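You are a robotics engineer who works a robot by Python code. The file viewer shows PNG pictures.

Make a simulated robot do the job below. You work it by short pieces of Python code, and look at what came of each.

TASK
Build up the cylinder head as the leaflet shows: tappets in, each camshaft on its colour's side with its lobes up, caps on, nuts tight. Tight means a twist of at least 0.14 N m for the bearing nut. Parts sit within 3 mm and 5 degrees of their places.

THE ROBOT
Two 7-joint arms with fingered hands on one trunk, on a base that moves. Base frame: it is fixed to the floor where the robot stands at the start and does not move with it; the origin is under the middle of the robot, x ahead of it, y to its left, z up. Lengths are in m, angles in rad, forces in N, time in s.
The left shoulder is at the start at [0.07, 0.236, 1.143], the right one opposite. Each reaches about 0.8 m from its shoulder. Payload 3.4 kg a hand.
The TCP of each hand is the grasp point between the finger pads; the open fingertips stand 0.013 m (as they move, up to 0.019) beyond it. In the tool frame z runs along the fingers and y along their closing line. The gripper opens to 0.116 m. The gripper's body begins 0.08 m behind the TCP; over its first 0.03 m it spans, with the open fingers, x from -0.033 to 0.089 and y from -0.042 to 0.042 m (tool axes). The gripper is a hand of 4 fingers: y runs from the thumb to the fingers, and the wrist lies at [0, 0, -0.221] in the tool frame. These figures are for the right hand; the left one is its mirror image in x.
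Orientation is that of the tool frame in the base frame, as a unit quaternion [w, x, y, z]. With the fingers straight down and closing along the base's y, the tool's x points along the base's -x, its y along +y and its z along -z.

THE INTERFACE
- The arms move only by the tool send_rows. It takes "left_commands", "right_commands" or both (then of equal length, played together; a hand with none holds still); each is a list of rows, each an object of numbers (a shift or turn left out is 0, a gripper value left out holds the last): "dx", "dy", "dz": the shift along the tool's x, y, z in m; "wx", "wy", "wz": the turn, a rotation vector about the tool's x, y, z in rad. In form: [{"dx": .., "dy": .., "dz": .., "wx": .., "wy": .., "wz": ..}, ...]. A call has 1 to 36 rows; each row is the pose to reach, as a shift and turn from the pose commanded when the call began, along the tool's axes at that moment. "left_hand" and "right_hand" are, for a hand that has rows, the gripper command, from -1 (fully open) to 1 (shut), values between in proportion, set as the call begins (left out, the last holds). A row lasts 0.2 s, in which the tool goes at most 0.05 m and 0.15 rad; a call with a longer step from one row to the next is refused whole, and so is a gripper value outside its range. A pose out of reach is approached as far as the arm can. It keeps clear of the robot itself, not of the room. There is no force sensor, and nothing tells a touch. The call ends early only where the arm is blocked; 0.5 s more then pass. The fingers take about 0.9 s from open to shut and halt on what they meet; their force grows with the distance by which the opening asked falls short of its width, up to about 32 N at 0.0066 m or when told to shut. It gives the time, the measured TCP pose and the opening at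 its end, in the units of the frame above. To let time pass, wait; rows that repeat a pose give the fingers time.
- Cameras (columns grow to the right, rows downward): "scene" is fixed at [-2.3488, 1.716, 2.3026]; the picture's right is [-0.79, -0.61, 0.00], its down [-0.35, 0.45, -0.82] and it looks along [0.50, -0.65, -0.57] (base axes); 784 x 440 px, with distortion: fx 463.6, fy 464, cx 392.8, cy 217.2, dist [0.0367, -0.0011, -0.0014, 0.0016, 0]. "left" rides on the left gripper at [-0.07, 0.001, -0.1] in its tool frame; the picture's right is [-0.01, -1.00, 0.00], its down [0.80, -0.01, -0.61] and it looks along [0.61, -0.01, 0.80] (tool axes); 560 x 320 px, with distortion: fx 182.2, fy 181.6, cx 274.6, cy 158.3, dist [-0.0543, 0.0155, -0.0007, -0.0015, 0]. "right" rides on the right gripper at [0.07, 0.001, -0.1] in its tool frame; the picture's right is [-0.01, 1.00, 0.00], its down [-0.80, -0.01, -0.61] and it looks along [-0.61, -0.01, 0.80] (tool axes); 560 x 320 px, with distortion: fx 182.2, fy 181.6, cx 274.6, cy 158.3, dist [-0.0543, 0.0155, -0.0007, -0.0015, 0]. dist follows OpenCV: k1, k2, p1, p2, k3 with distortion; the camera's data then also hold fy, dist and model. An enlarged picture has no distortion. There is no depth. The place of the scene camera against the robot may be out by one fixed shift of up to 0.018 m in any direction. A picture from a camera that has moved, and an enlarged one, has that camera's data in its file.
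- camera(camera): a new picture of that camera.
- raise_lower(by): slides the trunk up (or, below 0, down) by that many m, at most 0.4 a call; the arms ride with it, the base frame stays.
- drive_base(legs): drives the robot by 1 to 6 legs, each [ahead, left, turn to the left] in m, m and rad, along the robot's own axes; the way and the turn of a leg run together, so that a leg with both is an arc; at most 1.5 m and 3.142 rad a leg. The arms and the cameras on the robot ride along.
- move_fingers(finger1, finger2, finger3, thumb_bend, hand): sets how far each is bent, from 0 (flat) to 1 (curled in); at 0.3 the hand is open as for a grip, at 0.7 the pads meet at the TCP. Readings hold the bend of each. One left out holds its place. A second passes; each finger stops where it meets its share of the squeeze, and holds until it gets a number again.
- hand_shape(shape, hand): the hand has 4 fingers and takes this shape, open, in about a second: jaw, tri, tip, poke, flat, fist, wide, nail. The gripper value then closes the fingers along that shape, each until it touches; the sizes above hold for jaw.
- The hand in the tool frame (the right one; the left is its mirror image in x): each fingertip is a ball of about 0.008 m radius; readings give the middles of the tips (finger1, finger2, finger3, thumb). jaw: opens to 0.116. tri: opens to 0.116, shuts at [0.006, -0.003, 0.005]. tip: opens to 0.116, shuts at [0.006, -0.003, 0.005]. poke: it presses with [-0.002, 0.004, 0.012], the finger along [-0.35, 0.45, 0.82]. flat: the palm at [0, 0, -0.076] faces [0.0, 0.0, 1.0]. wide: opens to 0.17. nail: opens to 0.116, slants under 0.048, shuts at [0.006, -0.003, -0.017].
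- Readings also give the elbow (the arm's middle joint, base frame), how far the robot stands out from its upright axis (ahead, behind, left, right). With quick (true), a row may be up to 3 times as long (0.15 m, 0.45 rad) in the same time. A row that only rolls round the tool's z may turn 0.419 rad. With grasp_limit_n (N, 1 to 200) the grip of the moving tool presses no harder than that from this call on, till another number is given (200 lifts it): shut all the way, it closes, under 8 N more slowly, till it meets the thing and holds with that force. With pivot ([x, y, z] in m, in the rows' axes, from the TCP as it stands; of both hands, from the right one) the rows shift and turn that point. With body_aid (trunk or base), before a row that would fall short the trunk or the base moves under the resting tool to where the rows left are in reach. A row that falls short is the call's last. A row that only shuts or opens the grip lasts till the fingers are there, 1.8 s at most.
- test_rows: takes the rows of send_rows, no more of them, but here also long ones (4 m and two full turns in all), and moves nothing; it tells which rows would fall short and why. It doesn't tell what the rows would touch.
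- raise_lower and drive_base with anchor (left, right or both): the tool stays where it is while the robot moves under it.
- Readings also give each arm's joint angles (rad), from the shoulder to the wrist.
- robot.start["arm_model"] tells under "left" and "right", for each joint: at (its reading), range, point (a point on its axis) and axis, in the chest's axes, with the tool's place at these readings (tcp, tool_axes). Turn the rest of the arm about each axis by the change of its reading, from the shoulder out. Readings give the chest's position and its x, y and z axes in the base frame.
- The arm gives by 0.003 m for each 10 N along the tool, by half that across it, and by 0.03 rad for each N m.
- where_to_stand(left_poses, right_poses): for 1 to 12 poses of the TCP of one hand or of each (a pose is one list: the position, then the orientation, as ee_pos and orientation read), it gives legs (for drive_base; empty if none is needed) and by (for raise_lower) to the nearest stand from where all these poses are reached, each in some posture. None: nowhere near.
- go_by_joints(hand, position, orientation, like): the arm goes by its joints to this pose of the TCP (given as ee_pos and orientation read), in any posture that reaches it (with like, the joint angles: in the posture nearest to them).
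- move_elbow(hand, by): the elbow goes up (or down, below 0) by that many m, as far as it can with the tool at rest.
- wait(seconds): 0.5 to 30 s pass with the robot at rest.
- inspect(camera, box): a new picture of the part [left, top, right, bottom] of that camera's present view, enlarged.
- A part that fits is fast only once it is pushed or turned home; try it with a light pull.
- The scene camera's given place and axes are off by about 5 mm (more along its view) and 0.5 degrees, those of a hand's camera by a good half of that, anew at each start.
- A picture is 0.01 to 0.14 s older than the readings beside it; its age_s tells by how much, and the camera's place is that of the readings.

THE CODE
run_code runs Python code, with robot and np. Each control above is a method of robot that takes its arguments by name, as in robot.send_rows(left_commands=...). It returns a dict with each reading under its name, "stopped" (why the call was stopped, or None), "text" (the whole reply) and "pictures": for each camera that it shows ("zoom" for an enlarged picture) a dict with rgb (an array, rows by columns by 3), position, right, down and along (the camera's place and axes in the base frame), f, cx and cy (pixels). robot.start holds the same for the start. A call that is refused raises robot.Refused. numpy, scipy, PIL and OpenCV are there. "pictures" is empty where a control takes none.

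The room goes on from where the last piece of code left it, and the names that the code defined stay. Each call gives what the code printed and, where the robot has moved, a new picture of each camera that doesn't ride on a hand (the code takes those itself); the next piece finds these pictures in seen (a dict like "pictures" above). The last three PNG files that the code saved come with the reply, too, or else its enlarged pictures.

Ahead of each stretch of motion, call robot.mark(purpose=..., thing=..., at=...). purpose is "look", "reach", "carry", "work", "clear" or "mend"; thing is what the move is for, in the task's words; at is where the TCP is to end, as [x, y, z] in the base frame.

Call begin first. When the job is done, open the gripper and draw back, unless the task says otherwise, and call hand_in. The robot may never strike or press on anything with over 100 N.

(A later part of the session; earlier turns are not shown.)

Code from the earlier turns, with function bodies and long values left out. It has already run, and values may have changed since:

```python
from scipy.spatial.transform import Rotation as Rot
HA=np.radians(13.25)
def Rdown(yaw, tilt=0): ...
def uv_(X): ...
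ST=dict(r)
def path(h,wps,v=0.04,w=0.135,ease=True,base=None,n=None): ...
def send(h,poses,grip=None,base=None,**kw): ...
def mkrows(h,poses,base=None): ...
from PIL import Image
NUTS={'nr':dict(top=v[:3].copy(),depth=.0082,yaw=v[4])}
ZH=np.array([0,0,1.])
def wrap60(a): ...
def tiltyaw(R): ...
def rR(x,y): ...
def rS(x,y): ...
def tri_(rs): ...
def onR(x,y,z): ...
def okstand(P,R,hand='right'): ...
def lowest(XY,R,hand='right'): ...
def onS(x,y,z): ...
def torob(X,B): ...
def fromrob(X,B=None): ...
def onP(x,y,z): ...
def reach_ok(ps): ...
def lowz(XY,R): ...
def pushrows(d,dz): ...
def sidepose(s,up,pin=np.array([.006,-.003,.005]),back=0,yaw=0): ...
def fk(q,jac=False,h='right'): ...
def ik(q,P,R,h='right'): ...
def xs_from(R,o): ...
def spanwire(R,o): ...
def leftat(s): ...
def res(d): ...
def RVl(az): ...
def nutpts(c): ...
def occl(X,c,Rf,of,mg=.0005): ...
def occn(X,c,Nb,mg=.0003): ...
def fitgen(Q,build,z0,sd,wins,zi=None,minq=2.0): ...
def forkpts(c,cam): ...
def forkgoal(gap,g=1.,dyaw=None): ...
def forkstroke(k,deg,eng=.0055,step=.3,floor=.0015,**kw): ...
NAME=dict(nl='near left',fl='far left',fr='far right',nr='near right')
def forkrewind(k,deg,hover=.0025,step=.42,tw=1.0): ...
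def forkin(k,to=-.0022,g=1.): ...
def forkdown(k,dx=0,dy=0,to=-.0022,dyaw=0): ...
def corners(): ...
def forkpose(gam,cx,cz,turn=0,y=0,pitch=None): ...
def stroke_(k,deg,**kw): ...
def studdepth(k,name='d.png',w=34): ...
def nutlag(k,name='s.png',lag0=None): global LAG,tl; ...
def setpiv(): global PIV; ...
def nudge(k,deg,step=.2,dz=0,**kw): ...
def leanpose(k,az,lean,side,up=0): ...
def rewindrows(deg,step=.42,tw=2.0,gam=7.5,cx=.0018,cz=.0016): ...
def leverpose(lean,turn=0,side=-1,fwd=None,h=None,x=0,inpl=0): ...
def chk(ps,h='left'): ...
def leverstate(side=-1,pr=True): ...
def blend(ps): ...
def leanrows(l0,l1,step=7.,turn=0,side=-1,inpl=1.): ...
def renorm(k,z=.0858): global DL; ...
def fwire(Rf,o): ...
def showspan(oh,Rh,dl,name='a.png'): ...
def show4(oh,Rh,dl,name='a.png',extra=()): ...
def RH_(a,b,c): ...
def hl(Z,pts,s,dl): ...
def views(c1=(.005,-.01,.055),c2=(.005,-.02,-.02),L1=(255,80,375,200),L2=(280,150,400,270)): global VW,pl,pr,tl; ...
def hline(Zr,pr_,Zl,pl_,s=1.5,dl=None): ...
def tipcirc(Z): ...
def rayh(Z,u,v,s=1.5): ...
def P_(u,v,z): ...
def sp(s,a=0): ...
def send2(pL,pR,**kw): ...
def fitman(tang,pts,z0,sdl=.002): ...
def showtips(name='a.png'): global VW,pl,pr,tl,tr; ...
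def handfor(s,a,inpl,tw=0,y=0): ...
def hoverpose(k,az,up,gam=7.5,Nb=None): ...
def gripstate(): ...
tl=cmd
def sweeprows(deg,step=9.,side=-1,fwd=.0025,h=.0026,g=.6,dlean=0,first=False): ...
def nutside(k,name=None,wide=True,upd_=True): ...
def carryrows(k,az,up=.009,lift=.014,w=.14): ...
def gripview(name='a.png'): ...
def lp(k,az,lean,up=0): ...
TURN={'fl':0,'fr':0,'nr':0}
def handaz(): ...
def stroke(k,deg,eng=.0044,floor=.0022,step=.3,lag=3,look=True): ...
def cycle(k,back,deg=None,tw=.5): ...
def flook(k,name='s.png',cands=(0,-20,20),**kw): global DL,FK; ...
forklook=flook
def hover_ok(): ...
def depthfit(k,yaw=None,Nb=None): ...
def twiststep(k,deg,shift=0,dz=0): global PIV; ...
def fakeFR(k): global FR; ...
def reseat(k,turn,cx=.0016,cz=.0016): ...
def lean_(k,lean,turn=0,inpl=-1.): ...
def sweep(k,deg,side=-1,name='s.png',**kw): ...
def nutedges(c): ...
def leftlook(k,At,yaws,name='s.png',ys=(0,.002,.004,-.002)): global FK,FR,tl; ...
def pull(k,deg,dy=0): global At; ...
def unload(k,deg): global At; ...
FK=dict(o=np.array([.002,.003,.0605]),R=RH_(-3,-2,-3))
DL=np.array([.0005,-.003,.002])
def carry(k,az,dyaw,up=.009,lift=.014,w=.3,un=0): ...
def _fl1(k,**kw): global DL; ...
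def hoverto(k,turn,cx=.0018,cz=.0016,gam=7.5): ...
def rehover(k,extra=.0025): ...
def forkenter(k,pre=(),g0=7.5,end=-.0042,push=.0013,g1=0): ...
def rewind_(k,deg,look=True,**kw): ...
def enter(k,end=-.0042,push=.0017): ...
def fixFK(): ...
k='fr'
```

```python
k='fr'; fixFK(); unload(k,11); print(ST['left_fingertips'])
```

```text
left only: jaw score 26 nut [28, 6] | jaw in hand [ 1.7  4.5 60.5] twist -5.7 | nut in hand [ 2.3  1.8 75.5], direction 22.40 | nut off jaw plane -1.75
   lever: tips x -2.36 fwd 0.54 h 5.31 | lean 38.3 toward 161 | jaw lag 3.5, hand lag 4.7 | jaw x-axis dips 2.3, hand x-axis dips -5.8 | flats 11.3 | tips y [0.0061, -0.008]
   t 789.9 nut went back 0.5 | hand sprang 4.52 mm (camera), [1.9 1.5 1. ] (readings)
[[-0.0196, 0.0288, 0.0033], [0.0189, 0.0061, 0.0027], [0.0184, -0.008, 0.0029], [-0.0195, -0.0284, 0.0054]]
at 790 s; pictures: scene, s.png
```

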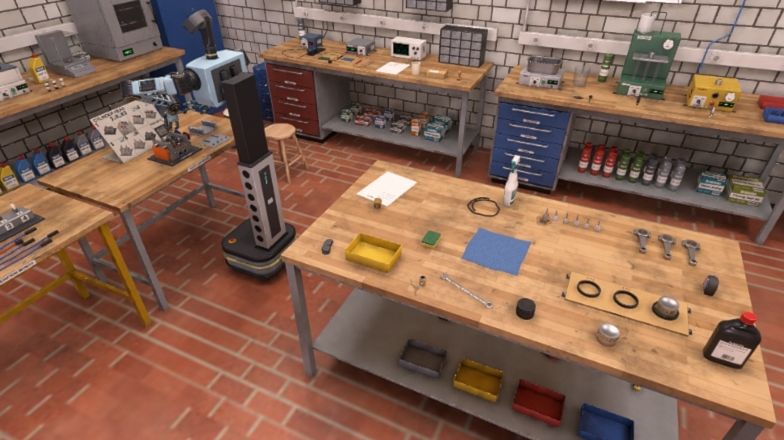

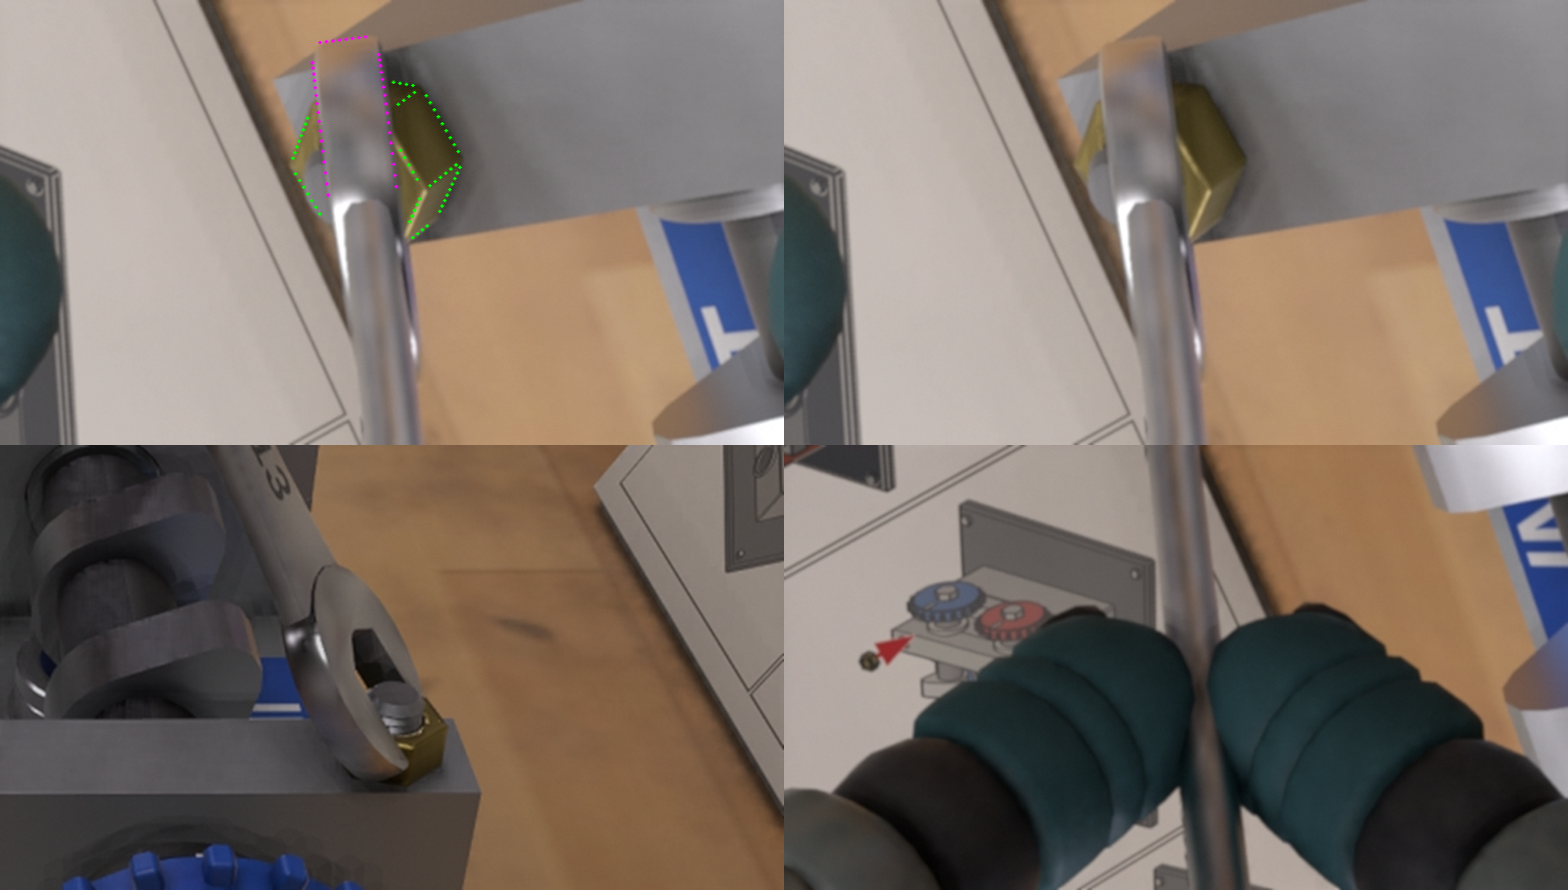

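```python
print([j['range'] for j in robot.start['arm_model']['left']['joints']] if 'joints' in robot.start['arm_model']['left'] else robot.start['arm_model']['left'].keys())
z,o=depthfit('nr'); Image.fromarray(o).save('d.png')
print(FK, handaz())
```

```text
dict_keys(['at', 'range', 'point', 'axis', 'slides', 'tcp', 'tool_axes'])
nr depth [8.27 8.27 8.25 8.26 7.  ] counted 8.20 [32, 33, 19] flats 10.1 [0.4552 0.3034 0.9783]
{'o': array([0.0017, 0.0045, 0.0605]), 'R': array([[ 0.9897,  0.1039, -0.0989],
       [-0.0954,  0.9916,  0.0878],
       [ 0.1072, -0.0774,  0.9912]])} -113.37534771173813
at 790 s; pictures: d.png
```

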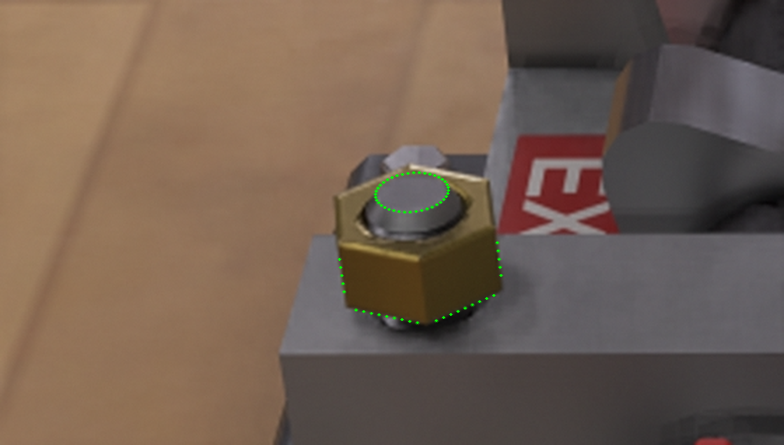

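```python
print(robot.start['arm_model']['left']['range'])
FK['o']=np.array([2.0,3.6,61.5])*1e-3; FK['R']=Rot.from_rotvec(np.radians([-3.5,-3.5,-4.0])).as_matrix()
NUTS['nr']['depth']=.00826
N=NUTS['nr']; print(uv_(N['top']), np.degrees(N['yaw']-HA)%60, DL)
for az in (188,128):
    E,th,t0,t1,w0,y0,w1,y1=carryrows('nr',az); a=np.radians(az+113); dy=a+((y1-y0-a+np.pi)%(2*np.pi)-np.pi)
    ps=[]
    for s in np.linspace(0,1,20)[1:]:
        b=min(1,s*1.6); R=Rot.from_rotvec(w0*(1-b)+w1*s*s).as_matrix()@Rdown(y0+dy*s); t=t0+ZH*.014+(t1-t0-ZH*.014)*s; ps.append((t-R@th,R))
    print(az,np.degrees(dy),np.round(chk(ps)[-1],2), robot.test_rows(left_commands=mkrows('left',ps,tl))['text'][:200])
```

```text
[[-1.15192, 2.96706], [-0.40143, 2.56563], [-2.56563, 2.56563], [0.03491, 2.51327], [-2.86234, 2.86234], [-2.00713, 2.00713], [-3.00197, 3.00197]]
[0.4533 0.3035 0.9858] 10.277637005299873 [ 0.0005 -0.002   0.0022]
188 299.3573192266753 [ 0.67  0.42 -1.2   2.05 -2.54  1.88  2.94] every row is in reach
left fingertips at the last pose, as now bent (base frame): [[0.349, 0.361, 1.057], [0.378, 0.393, 1.067], [0.373, 0.407, 1.068], [0.332, 0.415, 1.06]]
128 239.35731922667532 [ 0.88  0.69 -1.36  2.15 -2.28  1.49  1.97] every row is in reach
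left fingertips at the last pose, as now bent (base frame): [[0.328, 0.399, 1.057], [0.37, 0.391, 1.067], [0.379, 0.401, 1.068], [0.366, 0.441, 1.06]]
at 790 s; pictures: scene
```

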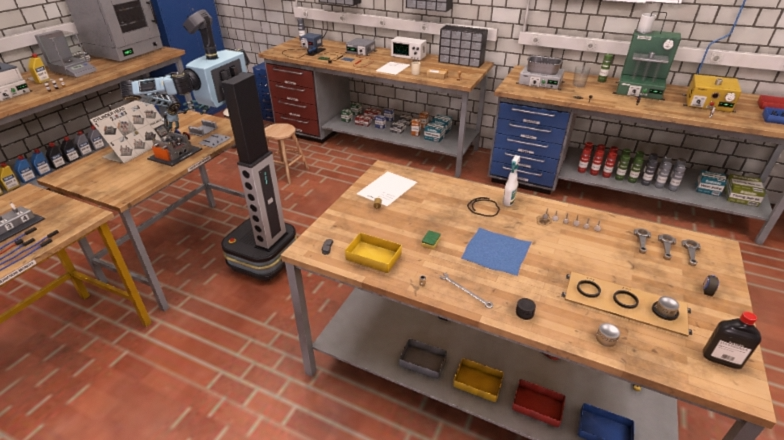

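```python
DL=np.array([-.0015,-.0018,.0024]); carry('nr',130.3,242,un=2)
```

```text
19 [ 0.87  0.69 -1.36  2.16 -2.3   1.51  2.02] every row is in re
t 794.3 [0.838, 0.689, -1.337, 2.175, -2.33, 1.524, 2.018] [[0.0189, 0.0061, 0.0027], [0.0184, -0.008, 0.0029]]
nr score 180 [49, 73, 40, 18] | nut base [0.4553 0.3034 0.9784] flats 10.2 | nut from jaw: x 0.03 y -0.97, tips over nut top 11.09, dyaw 0.9 | jaw tilt x 7.0 y -0.7 | in hand [ 3.06  2.78 61.57] rot [-3.4 -4.2 -2.9] | DL [-1.2  0.2  0. ]
   low prong: -0.39 outside its flat, height 9.03 | high prong: 0.73 outside, height 10.67 | y 0.91
   pinch at s 60.7, handle 2.4 toward +x | ring at [ 51.   -8.  -80.6]
at 794 s; pictures: scene, s.png
```

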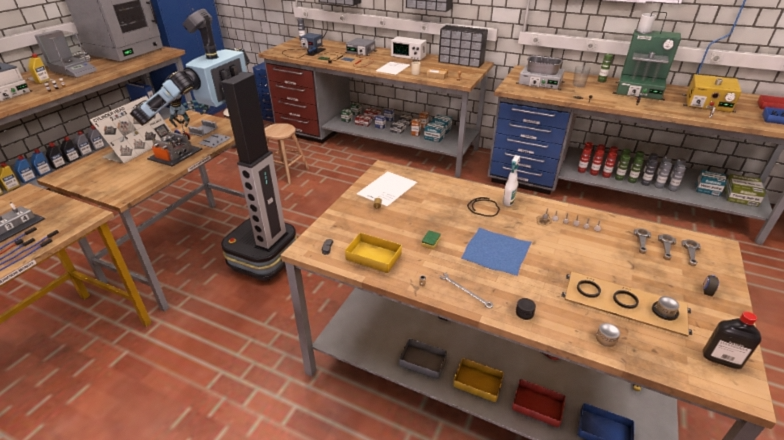

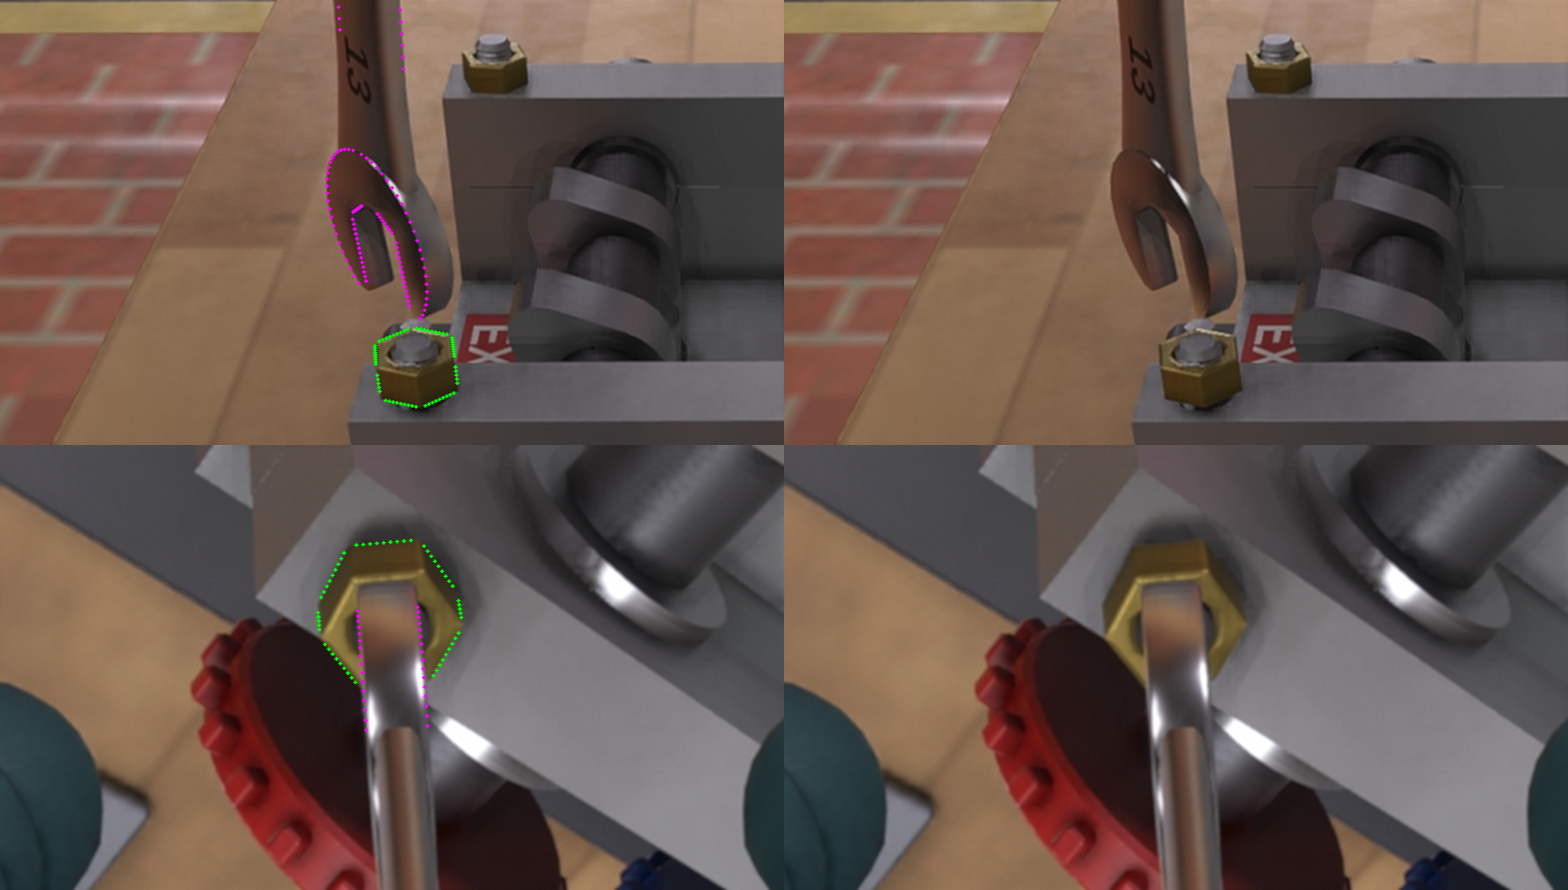

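```python
z,o=depthfit('fr',yaw=NUTS['fr']['yaw']); Image.fromarray(o).save('d.png')
k='nr'; hoverto(k,0,cx=.002,cz=.001)
C=corners(); cx=-C[0,0]-.00648
if -.001<cx<.0055 and -.0005<C[0,2]<.004 and abs(FR['dyaw'])<9:
    y0=NUTS[k]['yaw']; ok=enter(k); print(ok)
    if ok:
        TURN[k]+=wrap60(np.degrees(y0-FR['yaw'])); stroke(k,250); gripstate()
```

```text
fr depth [10.2  10.2   8.2   9.5   9.96] counted 10.20 [30, 30, 23] flats 11.6 [0.5844 0.3062 0.9737]
t 795.5 [0.81, 0.735, -1.302, 2.14, -2.26, 1.443, 1.967]
nr score 164 [37, 74, 33, 20] | nut base [0.4552 0.3038 0.9781] flats 11.0 | nut from jaw: x 1.58 y -0.29, tips over nut top 2.77, dyaw 0.5 | jaw tilt x 9.5 y 3.8 | in hand [ 3.43  2.87 61.72] rot [-3.5 -2.2 -2.6] | DL [0.2 0.2 1.1]
   low prong: 0.90 outside its flat, height 0.43 | high prong: -0.64 outside, height 2.65 | y 0.61
   low prong: 0.90 outside its flat, height 0.43 | high prong: -0.64 outside, height 2.65 | y 0.61
t 797.5
nr score 166 [34, 73, 39, 20] | nut base [0.4551 0.3036 0.9784] flats 10.2 | nut from jaw: x -0.14 y 0.67, tips over nut top 1.78, dyaw -0.7 | jaw tilt x -2.4 y 3.5 | in hand [ 2.14  2.64 60.91] rot [-3.8 -3.6 -2.8] | DL [-0.8  0.4  0.1]
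   low prong: 0.29 outside its flat, height 0.82 | high prong: 0.14 outside, height 0.25 | y -0.36
False
at 798 s; pictures: scene, d.png, s.png
```

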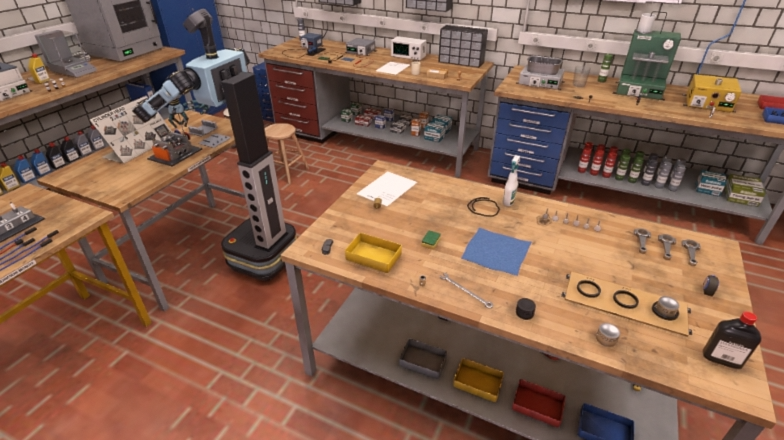

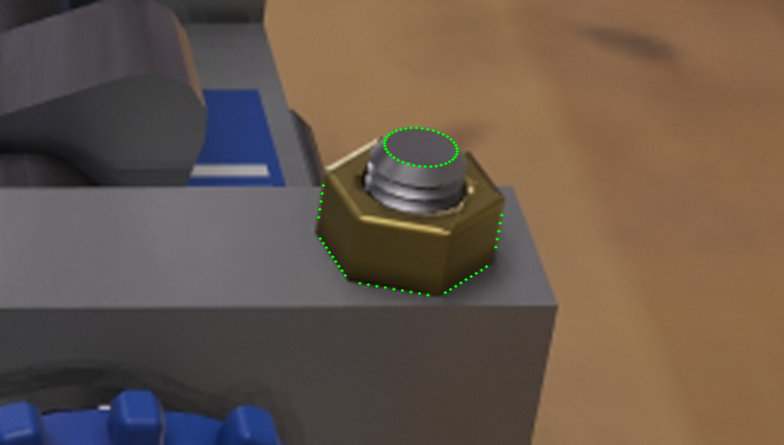

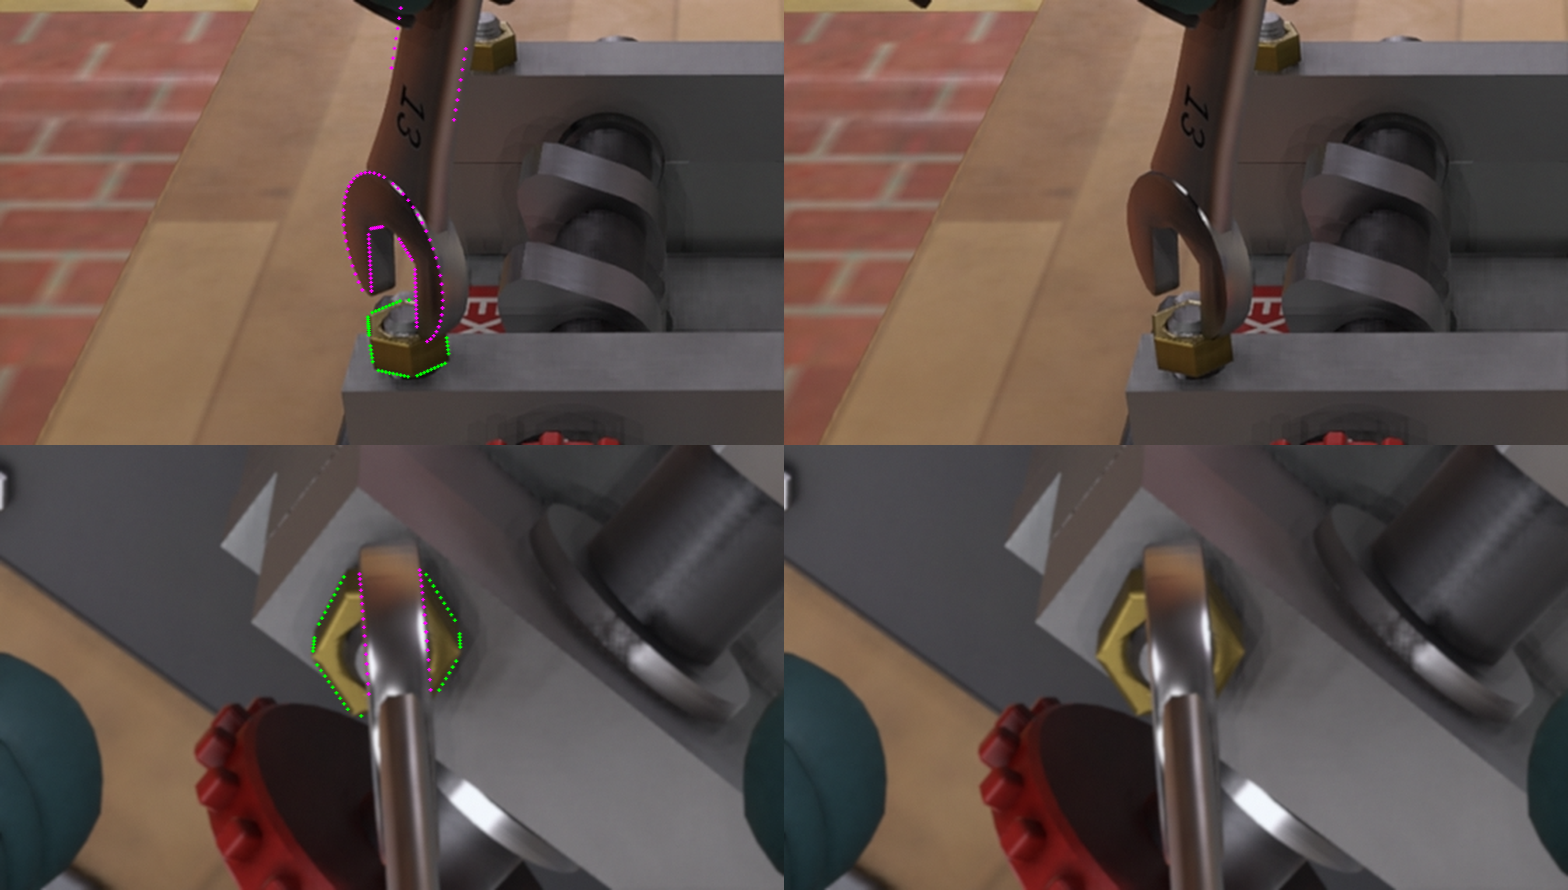

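```python
k='nr'
def rehover(k,extra=.0025,gam=8.5,cx=.002):
    E1=forkpose(gam,cx,.0016+extra); ps=[(tl[0]+ZH*.004,tl[1]),(tl[0]+ZH*.007,tl[1])]+path('left',[E1],v=.006,w=.07,base=(tl[0]+ZH*.007,tl[1]))
    robot.mark(purpose='mend',thing='bearing nut (%s)'%NAME[k],at=[float(a) for a in ps[-1][0]])
    send('left',ps,base=tl); print('t',ST['time_s']); forklook(k,wide=True); gripstate(); return hover_ok()
print(rehover(k,extra=.0035))
```

```text
t 799.1
nr score 165 [39, 74, 31, 21] | nut base [0.4551 0.3038 0.9779] flats 11.0 | nut from jaw: x 3.66 y 0.38, tips over nut top 2.91, dyaw 0.3 | jaw tilt x 8.4 y 3.5 | in hand [ 2.82  2.97 61.63] rot [-3.7 -3.1 -2.4] | DL [-0.5  0.2 -0. ]
   pinch at s 61.1, handle 1.3 toward +x | ring at [ 48.1  -8.  -81.4]
   low prong: 3.07 outside its flat, height 0.69 | high prong: -2.78 outside, height 2.67 | y -0.10
True
at 799 s; pictures: scene, s.png
```

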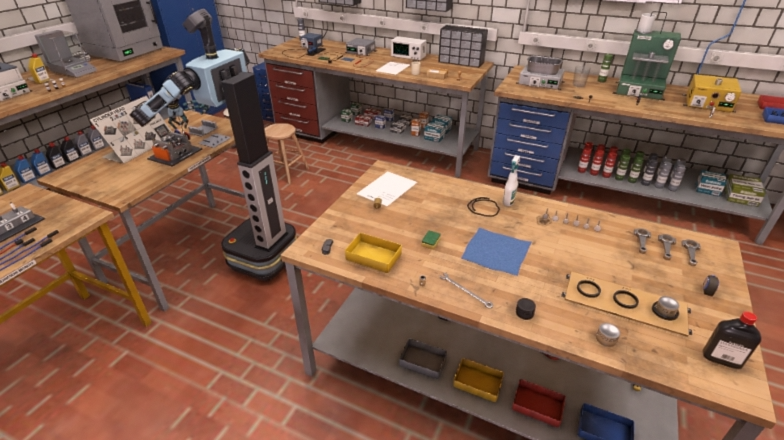

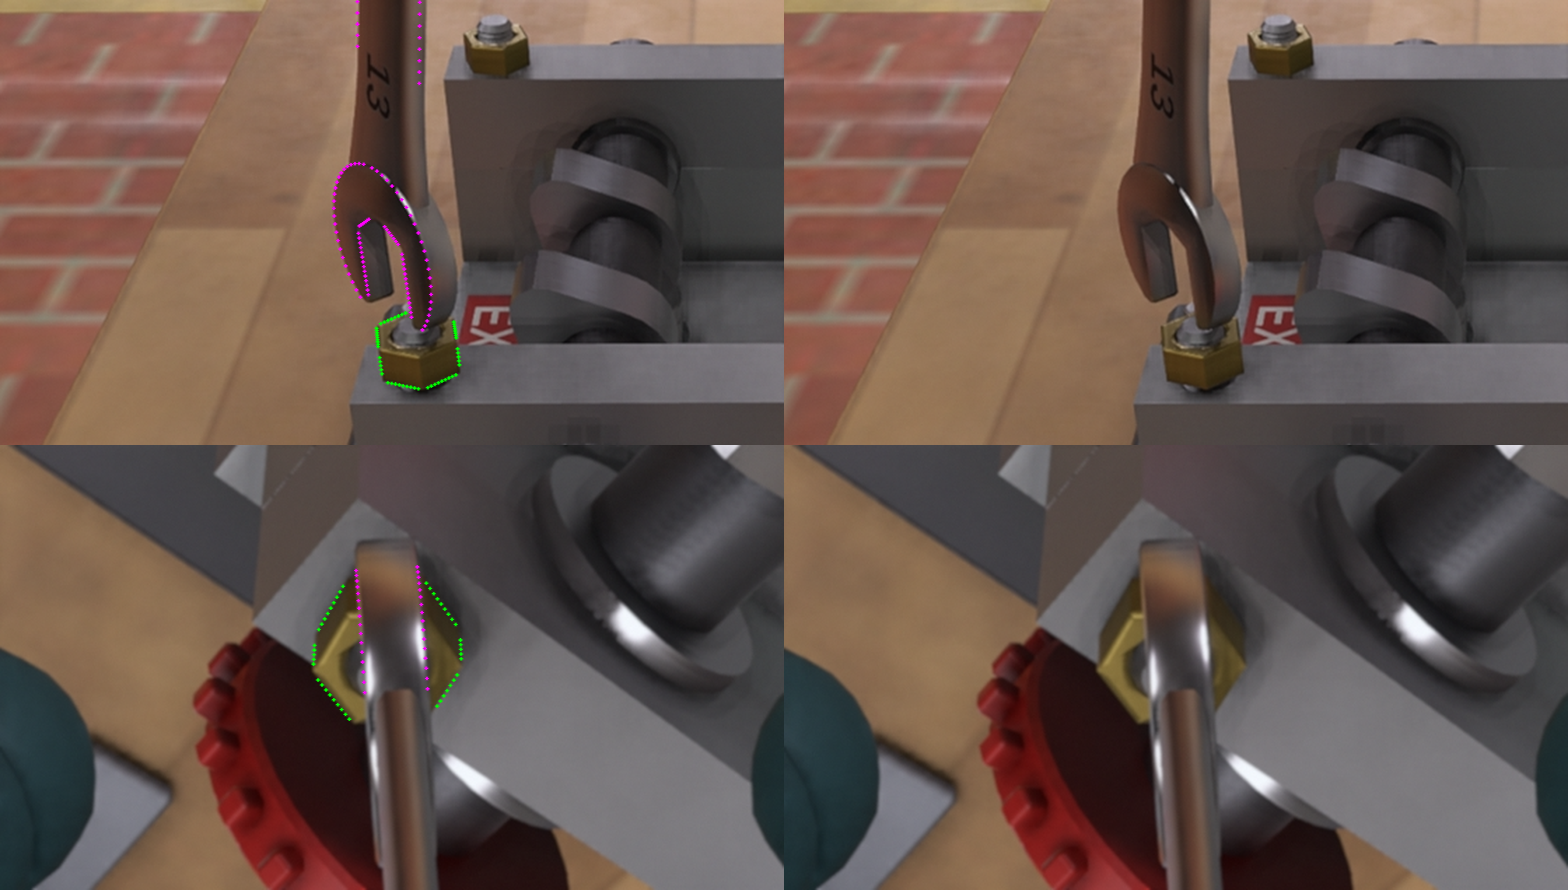

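```python
def enter(k,end=-.0042,push=.0016,g0=8.5):
    C=corners(); cx=-C[0,0]-.00648; cz=C[0,2]; pre=[]
    if cx<.0005 and cz<.001: pre+=[(g0,max(cx,0),.0014)]
    if cx<.0007 or cz>.0025: pre+=[(g0,.0013,.0012)]
    pre+=[(g0,.0013,min(cz-.0006,.0002) if cx>=.0007 else .0002),(g0,.0010,-.0008)]
    h=-.0009; g1=float(np.clip(np.degrees(Rot.from_matrix(FK['R']).as_rotvec()[1]),-1.5,1))
    W=pre+[(g0,-.0003,h),(g0,-push,h),(g0-1,-push,h-.0013),((g0+g1)/2-.5,-push*.8,(h+end)/2-.0006),(g1+.7,-push*.3,end),(g1,.0003,end)]; ps=[forkpose(*w) for w in W]
    robot.mark(purpose='work',thing='bearing nut (%s)'%NAME[k],at=[float(a) for a in ps[-1][0]])
    send('left',ps,base=tl); print('t',ST['time_s']); forklook(k); corners(); return FR['gap']<-.001
k='nr'; y0=NUTS[k]['yaw']; ok=enter(k); print(ok)
if ok:
    TURN[k]+=wrap60(np.degrees(y0-FR['yaw'])); stroke(k,250); gripstate()
```

```text
low prong: 3.07 outside its flat, height 0.69 | high prong: -2.78 outside, height 2.67 | y -0.10
t 801.2
nr score 139 [23, 60, 38, 19] | nut base [0.4549 0.3048 0.9774] flats 10.5 | nut from jaw: x -1.16 y 0.41, tips over nut top -3.73, dyaw 0.4 | jaw tilt x -0.8 y 3.3 | in hand [ 3.64  2.52 61.72] rot [-3.2 -2.5 -1.7] | DL [-1.7 -1.1  0.5]
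   low prong: -0.87 outside its flat, height -4.88 | high prong: 1.31 outside, height -5.07 | y -0.12
True
t 805.8 [1.344, 0.506, -1.801, 1.937, -1.908, 1.349, -2.251] [[0.0186, 0.0059, 0.0023], [0.0184, -0.008, 0.0029]]
nr score 144 [24, 56, 40, 24] | nut base [0.4548 0.3061 0.9757] flats 0.7 | nut from jaw: x -0.08 y 0.71, tips over nut top -2.29, dyaw 1.5 | jaw tilt x -2.3 y 3.3 | in hand [ 2.9   2.56 62.75] rot [-3.2 -3.7 -3.8] | DL [-0.2 -2.9  1.2]
   low prong: 0.33 outside its flat, height -3.26 | high prong: 0.10 outside, height -3.81 | y -0.42
   turned 250, in all 250, hand az -124, hand lag 5.2
   pinch at s 62.0, handle 2.3 toward +x | ring at [ 49.5  -8.2 -79.9]
at 806 s; pictures: scene, s.png
```

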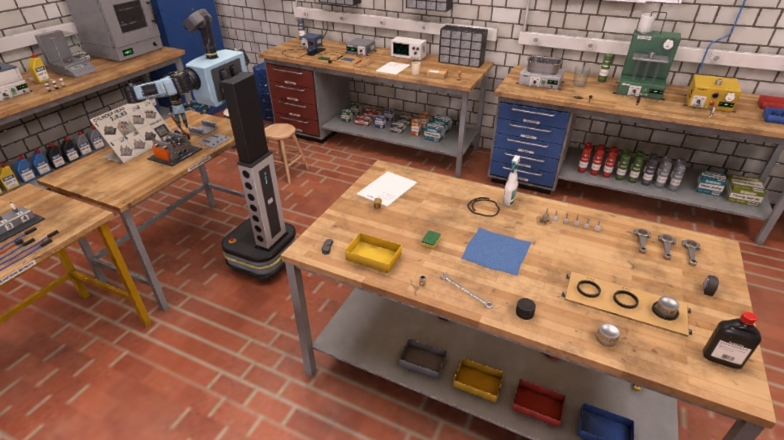

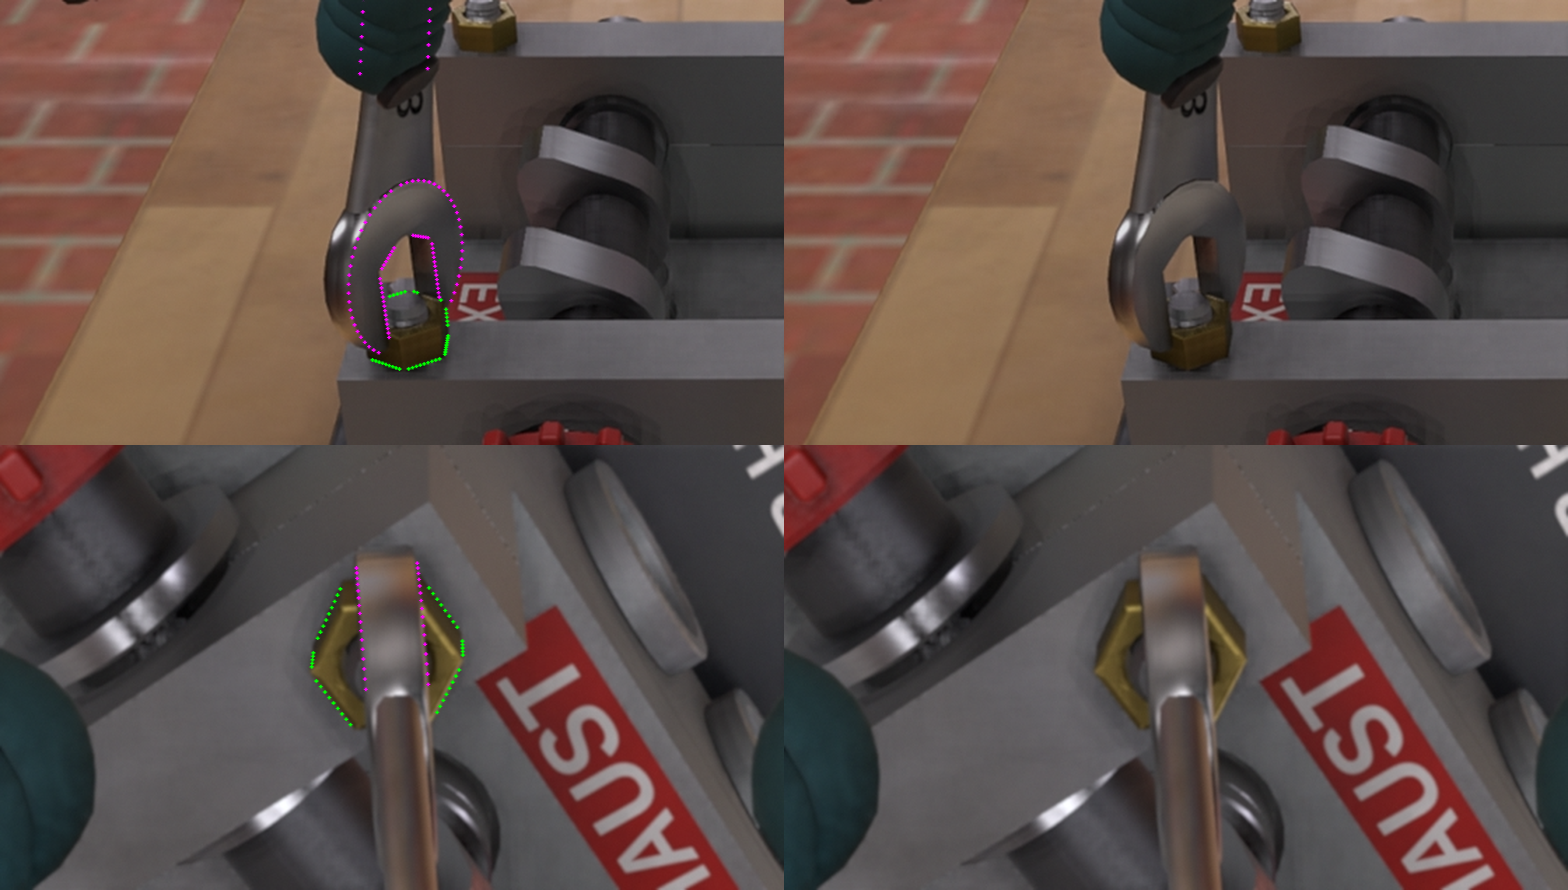

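```python
k='nr'; y0=NUTS[k]['yaw']
ps=rewindrows(300,cx=.0022,cz=.0008,tw=.5); r=robot.test_rows(left_commands=mkrows('left',ps,tl)); print(r['text'][:200], np.round(chk(ps)[-1],2))
if r['text'].startswith('every row'):
    robot.mark(purpose='work',thing='bearing nut (%s)'%NAME[k],at=[float(a) for a in ps[-1][0]])
    send('left',ps,base=tl,quick=True); print('t',ST['time_s'],ST['left_joint angles'],ST['left_fingertips'][1:3]); forklook(k)
    d=wrap60(np.degrees(y0-FR['yaw'])); TURN[k]+=d; print(d,hover_ok()); gripstate()
    z,o=depthfit(k,Nb=FR['Nb']); Image.fromarray(o).save('d.png')
```

```text
low prong: 0.33 outside its flat, height -3.26 | high prong: 0.10 outside, height -3.81 | y -0.42
every row is in reach
left fingertips at the last pose, as now bent (base frame): [[0.341, 0.367, 1.049], [0.373, 0.397, 1.059], [0.371, 0.41, 1.058], [0.331, 0.423, 1.049]] [ 0.7   0.54 -1.26  2.11 -2.49  1.72  2.88]
t 810.3 [0.723, 0.552, -1.281, 2.124, -2.48, 1.712, 2.89] [[0.0186, 0.0059, 0.0023], [0.0184, -0.008, 0.0029]]
nr score 171 [40, 78, 38, 15] | nut base [0.4546 0.306  0.9756] flats 0.6 | nut from jaw: x 3.44 y 0.35, tips over nut top 2.95, dyaw 1.5 | jaw tilt x 5.6 y 2.4 | in hand [ 1.42  2.59 60.9 ] rot [-3.1 -5.7 -1.5] | DL [-0.4 -1.9  2.5]
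   low prong: 3.13 outside its flat, height 1.05 | high prong: -2.76 outside, height 2.36 | y -0.22
0.16727187560984547 True
   pinch at s 60.6, handle 2.4 toward +x | ring at [ 53.2  -6.3 -80.1]
nr depth [9.18 9.18 9.18 9.17 9.17] counted 9.13 [30, 29, 18] flats 0.0 [0.4549 0.3053 0.9761]
at 810 s; pictures: scene, s.png, d.png
```

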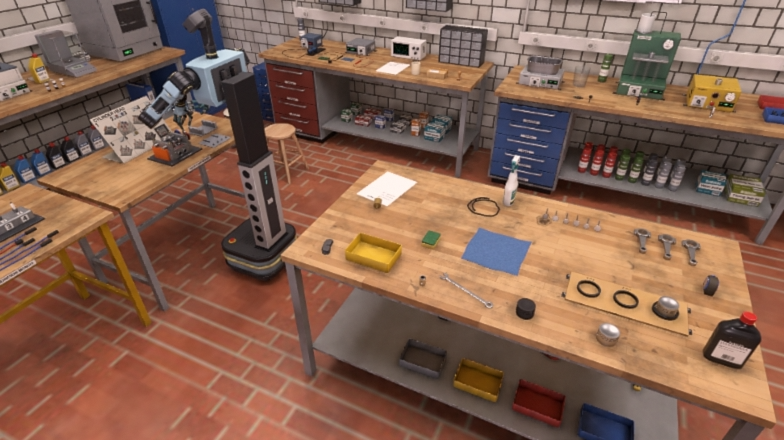

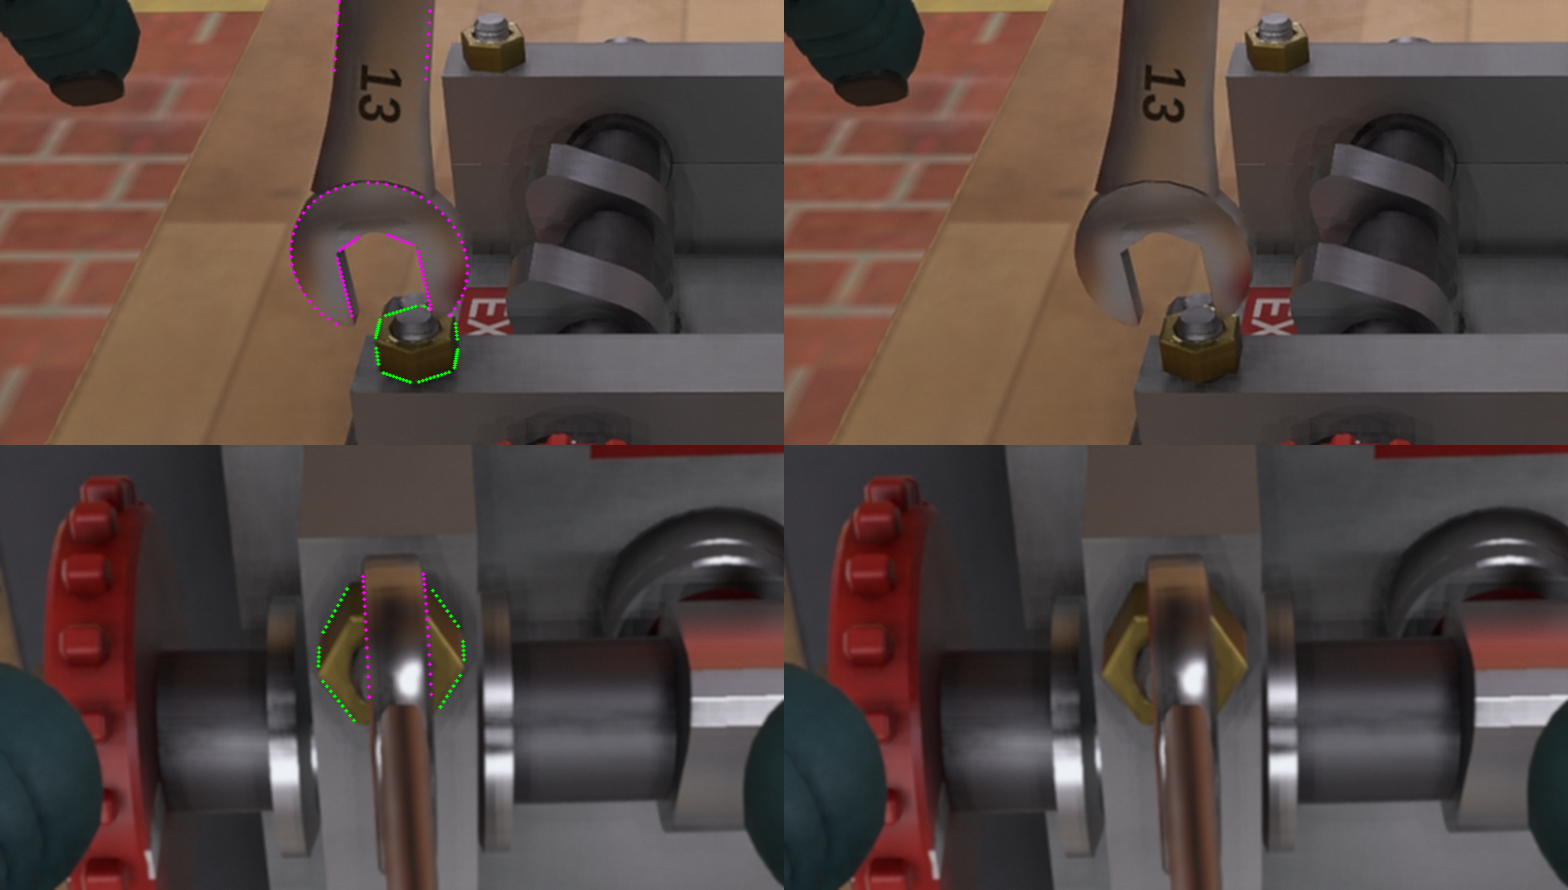

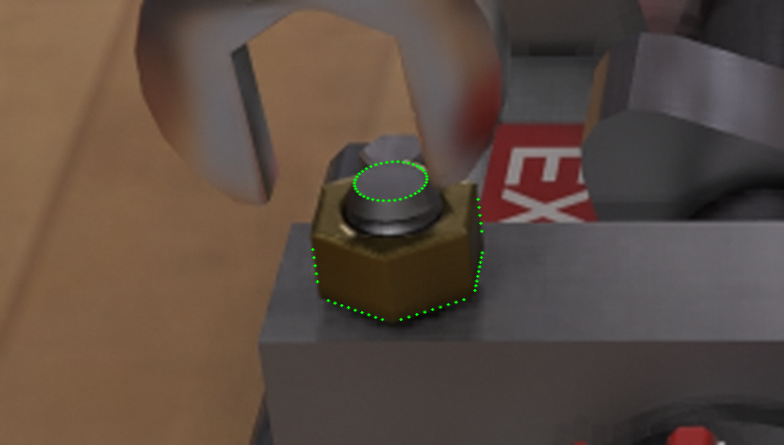

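```python
k='nr'; NUTS[k]['depth']=.00918; y0=NUTS[k]['yaw']; ok=enter(k); print(ok)
if ok:
    TURN[k]+=wrap60(np.degrees(y0-FR['yaw'])); stroke(k,285); gripstate()
```

```text
low prong: 3.13 outside its flat, height 1.05 | high prong: -2.76 outside, height 2.36 | y -0.22
t 812.3
nr score 157 [33, 68, 41, 16] | nut base [0.4548 0.3057 0.976 ] flats 0.9 | nut from jaw: x -0.03 y 0.26, tips over nut top -2.97, dyaw 0.4 | jaw tilt x -0.5 y 3.3 | in hand [ 1.81  2.48 60.94] rot [-3.1 -4.8 -1.3] | DL [-1.7 -1.8  2.4]
   low prong: 0.24 outside its flat, height -4.16 | high prong: 0.20 outside, height -4.28 | y 0.03
True
t 816.4 [1.316, 0.457, -1.787, 1.911, -1.943, 1.41, -1.953] [[0.0186, 0.0059, 0.0023], [0.0184, -0.008, 0.0029]]
nr score 120 [18, 40, 43, 21] | nut base [0.4546 0.3071 0.974 ] flats 17.3 | nut from jaw: x 0.20 y -0.53, tips over nut top -3.88, dyaw 3.8 | jaw tilt x -0.6 y 4.7 | in hand [ 2.21  3.85 62.18] rot [-4.3 -4.7 -2.5] | DL [-0.8 -2.2  1.8]
   low prong: 0.52 outside its flat, height -5.06 | high prong: -0.11 outside, height -5.19 | y 0.91
   turned 284, in all 534, hand az -109, hand lag 6.0
   pinch at s 61.7, handle 2.5 toward +x | ring at [ 51.3  -8.7 -79.4]
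at 817 s; pictures: scene, s.png
```

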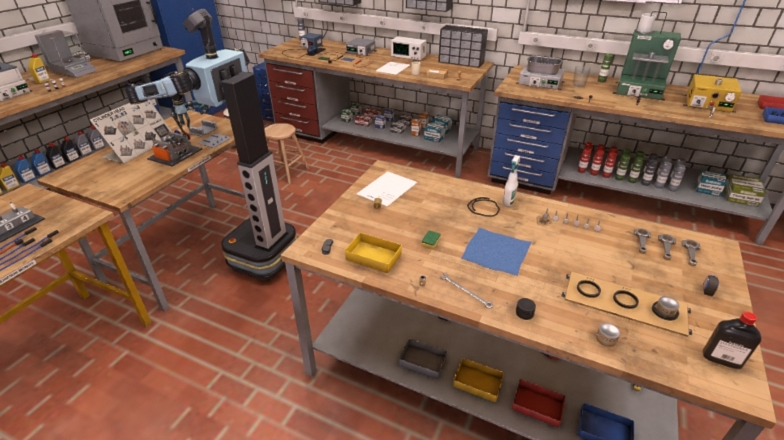

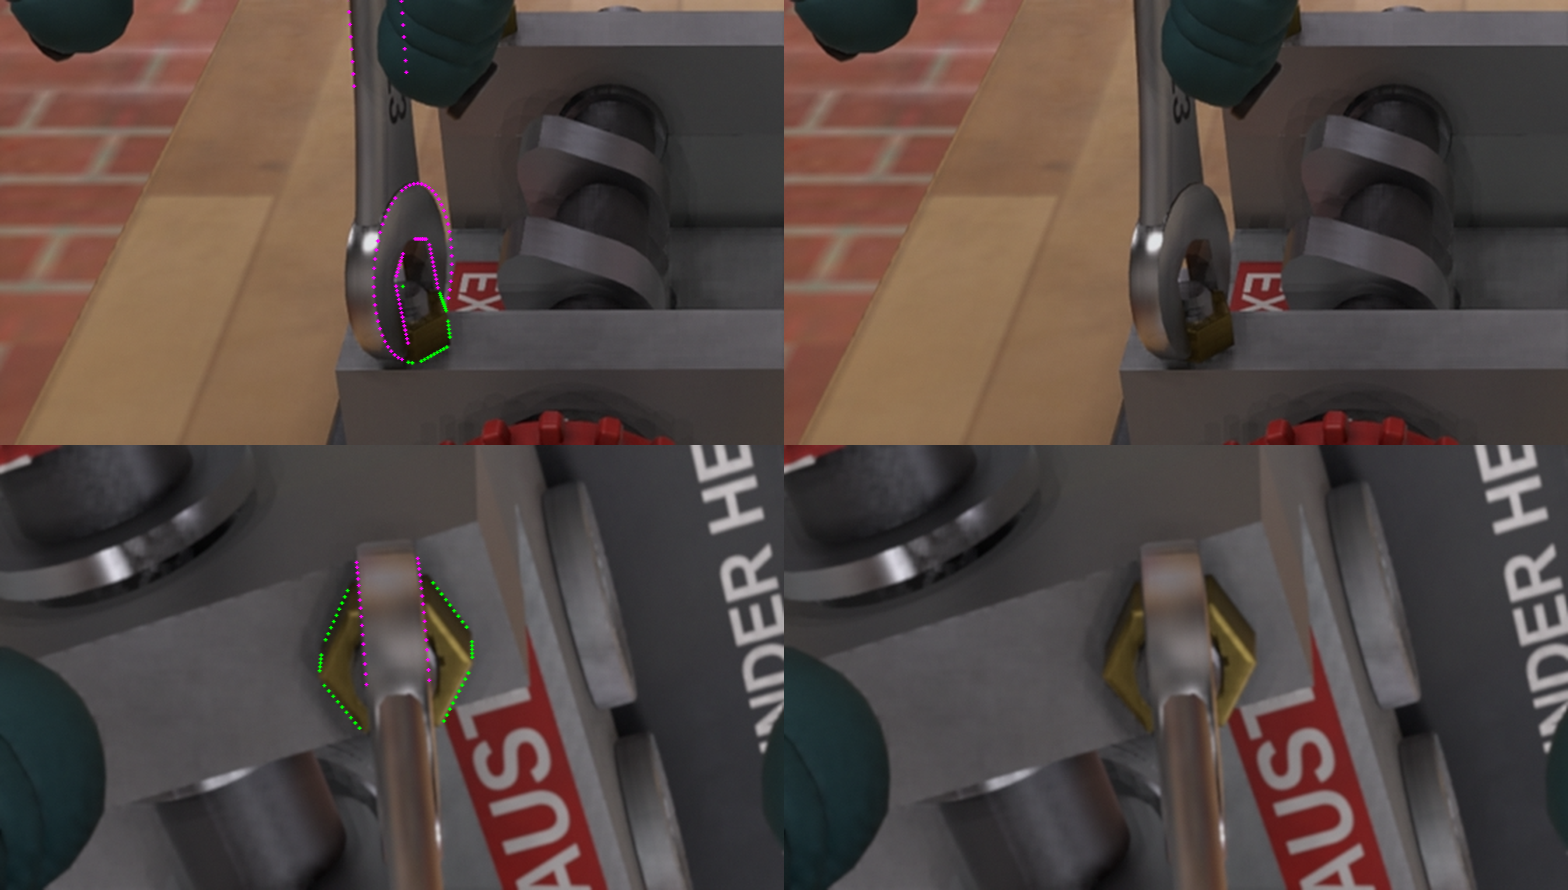

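```python
k='nr'; y0=NUTS[k]['yaw']
ps=rewindrows(120,cx=.0016,cz=.0012,tw=.5); r=robot.test_rows(left_commands=mkrows('left',ps,tl)); print(r['text'][:200], np.round(chk(ps)[-1],2))
if r['text'].startswith('every row'):
    robot.mark(purpose='work',thing='bearing nut (%s)'%NAME[k],at=[float(a) for a in ps[-1][0]])
    send('left',ps,base=tl,quick=True); print('t',ST['time_s'],ST['left_joint angles'],ST['left_fingertips'][1:3]); forklook(k)
    d=wrap60(np.degrees(y0-FR['yaw'])); TURN[k]+=d; print(d,hover_ok()); gripstate()
    z,o=depthfit(k,Nb=FR['Nb']); Image.fromarray(o).save('d.png')
```

```text
low prong: 0.52 outside its flat, height -5.06 | high prong: -0.11 outside, height -5.19 | y 0.91
every row is in reach
left fingertips at the last pose, as now bent (base frame): [[0.392, 0.44, 1.049], [0.371, 0.402, 1.059], [0.378, 0.389, 1.058], [0.419, 0.39, 1.048]] [ 1.12  0.5  -1.48  1.67 -1.77  1.5  -0.14]
t 820.3 [1.122, 0.504, -1.487, 1.677, -1.758, 1.501, -0.138] [[0.0186, 0.0059, 0.0023], [0.0184, -0.008, 0.0029]]
nr score 152 [41, 57, 35, 19] | nut base [0.4546 0.3061 0.9746] flats 17.0 | nut from jaw: x 3.26 y 1.79, tips over nut top 3.39, dyaw -1.6 | jaw tilt x 7.9 y 3.8 | in hand [ 2.15  2.47 63.45] rot [-3.6 -4.6 -2.6] | DL [-1.8 -2.9  0.1]
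   low prong: 2.78 outside its flat, height 1.24 | high prong: -2.47 outside, height 3.08 | y -1.38
0.3350567055449112 True
   pinch at s 62.9, handle 2.8 toward +x | ring at [ 51.   -8.5 -78.4]
nr depth [10.09 10.09 10.09 10.1  10.1 ] counted 10.17 [31, 32, 30] flats 17.2 [0.4548 0.3055 0.975 ]
at 820 s; pictures: scene, s.png, d.png
```

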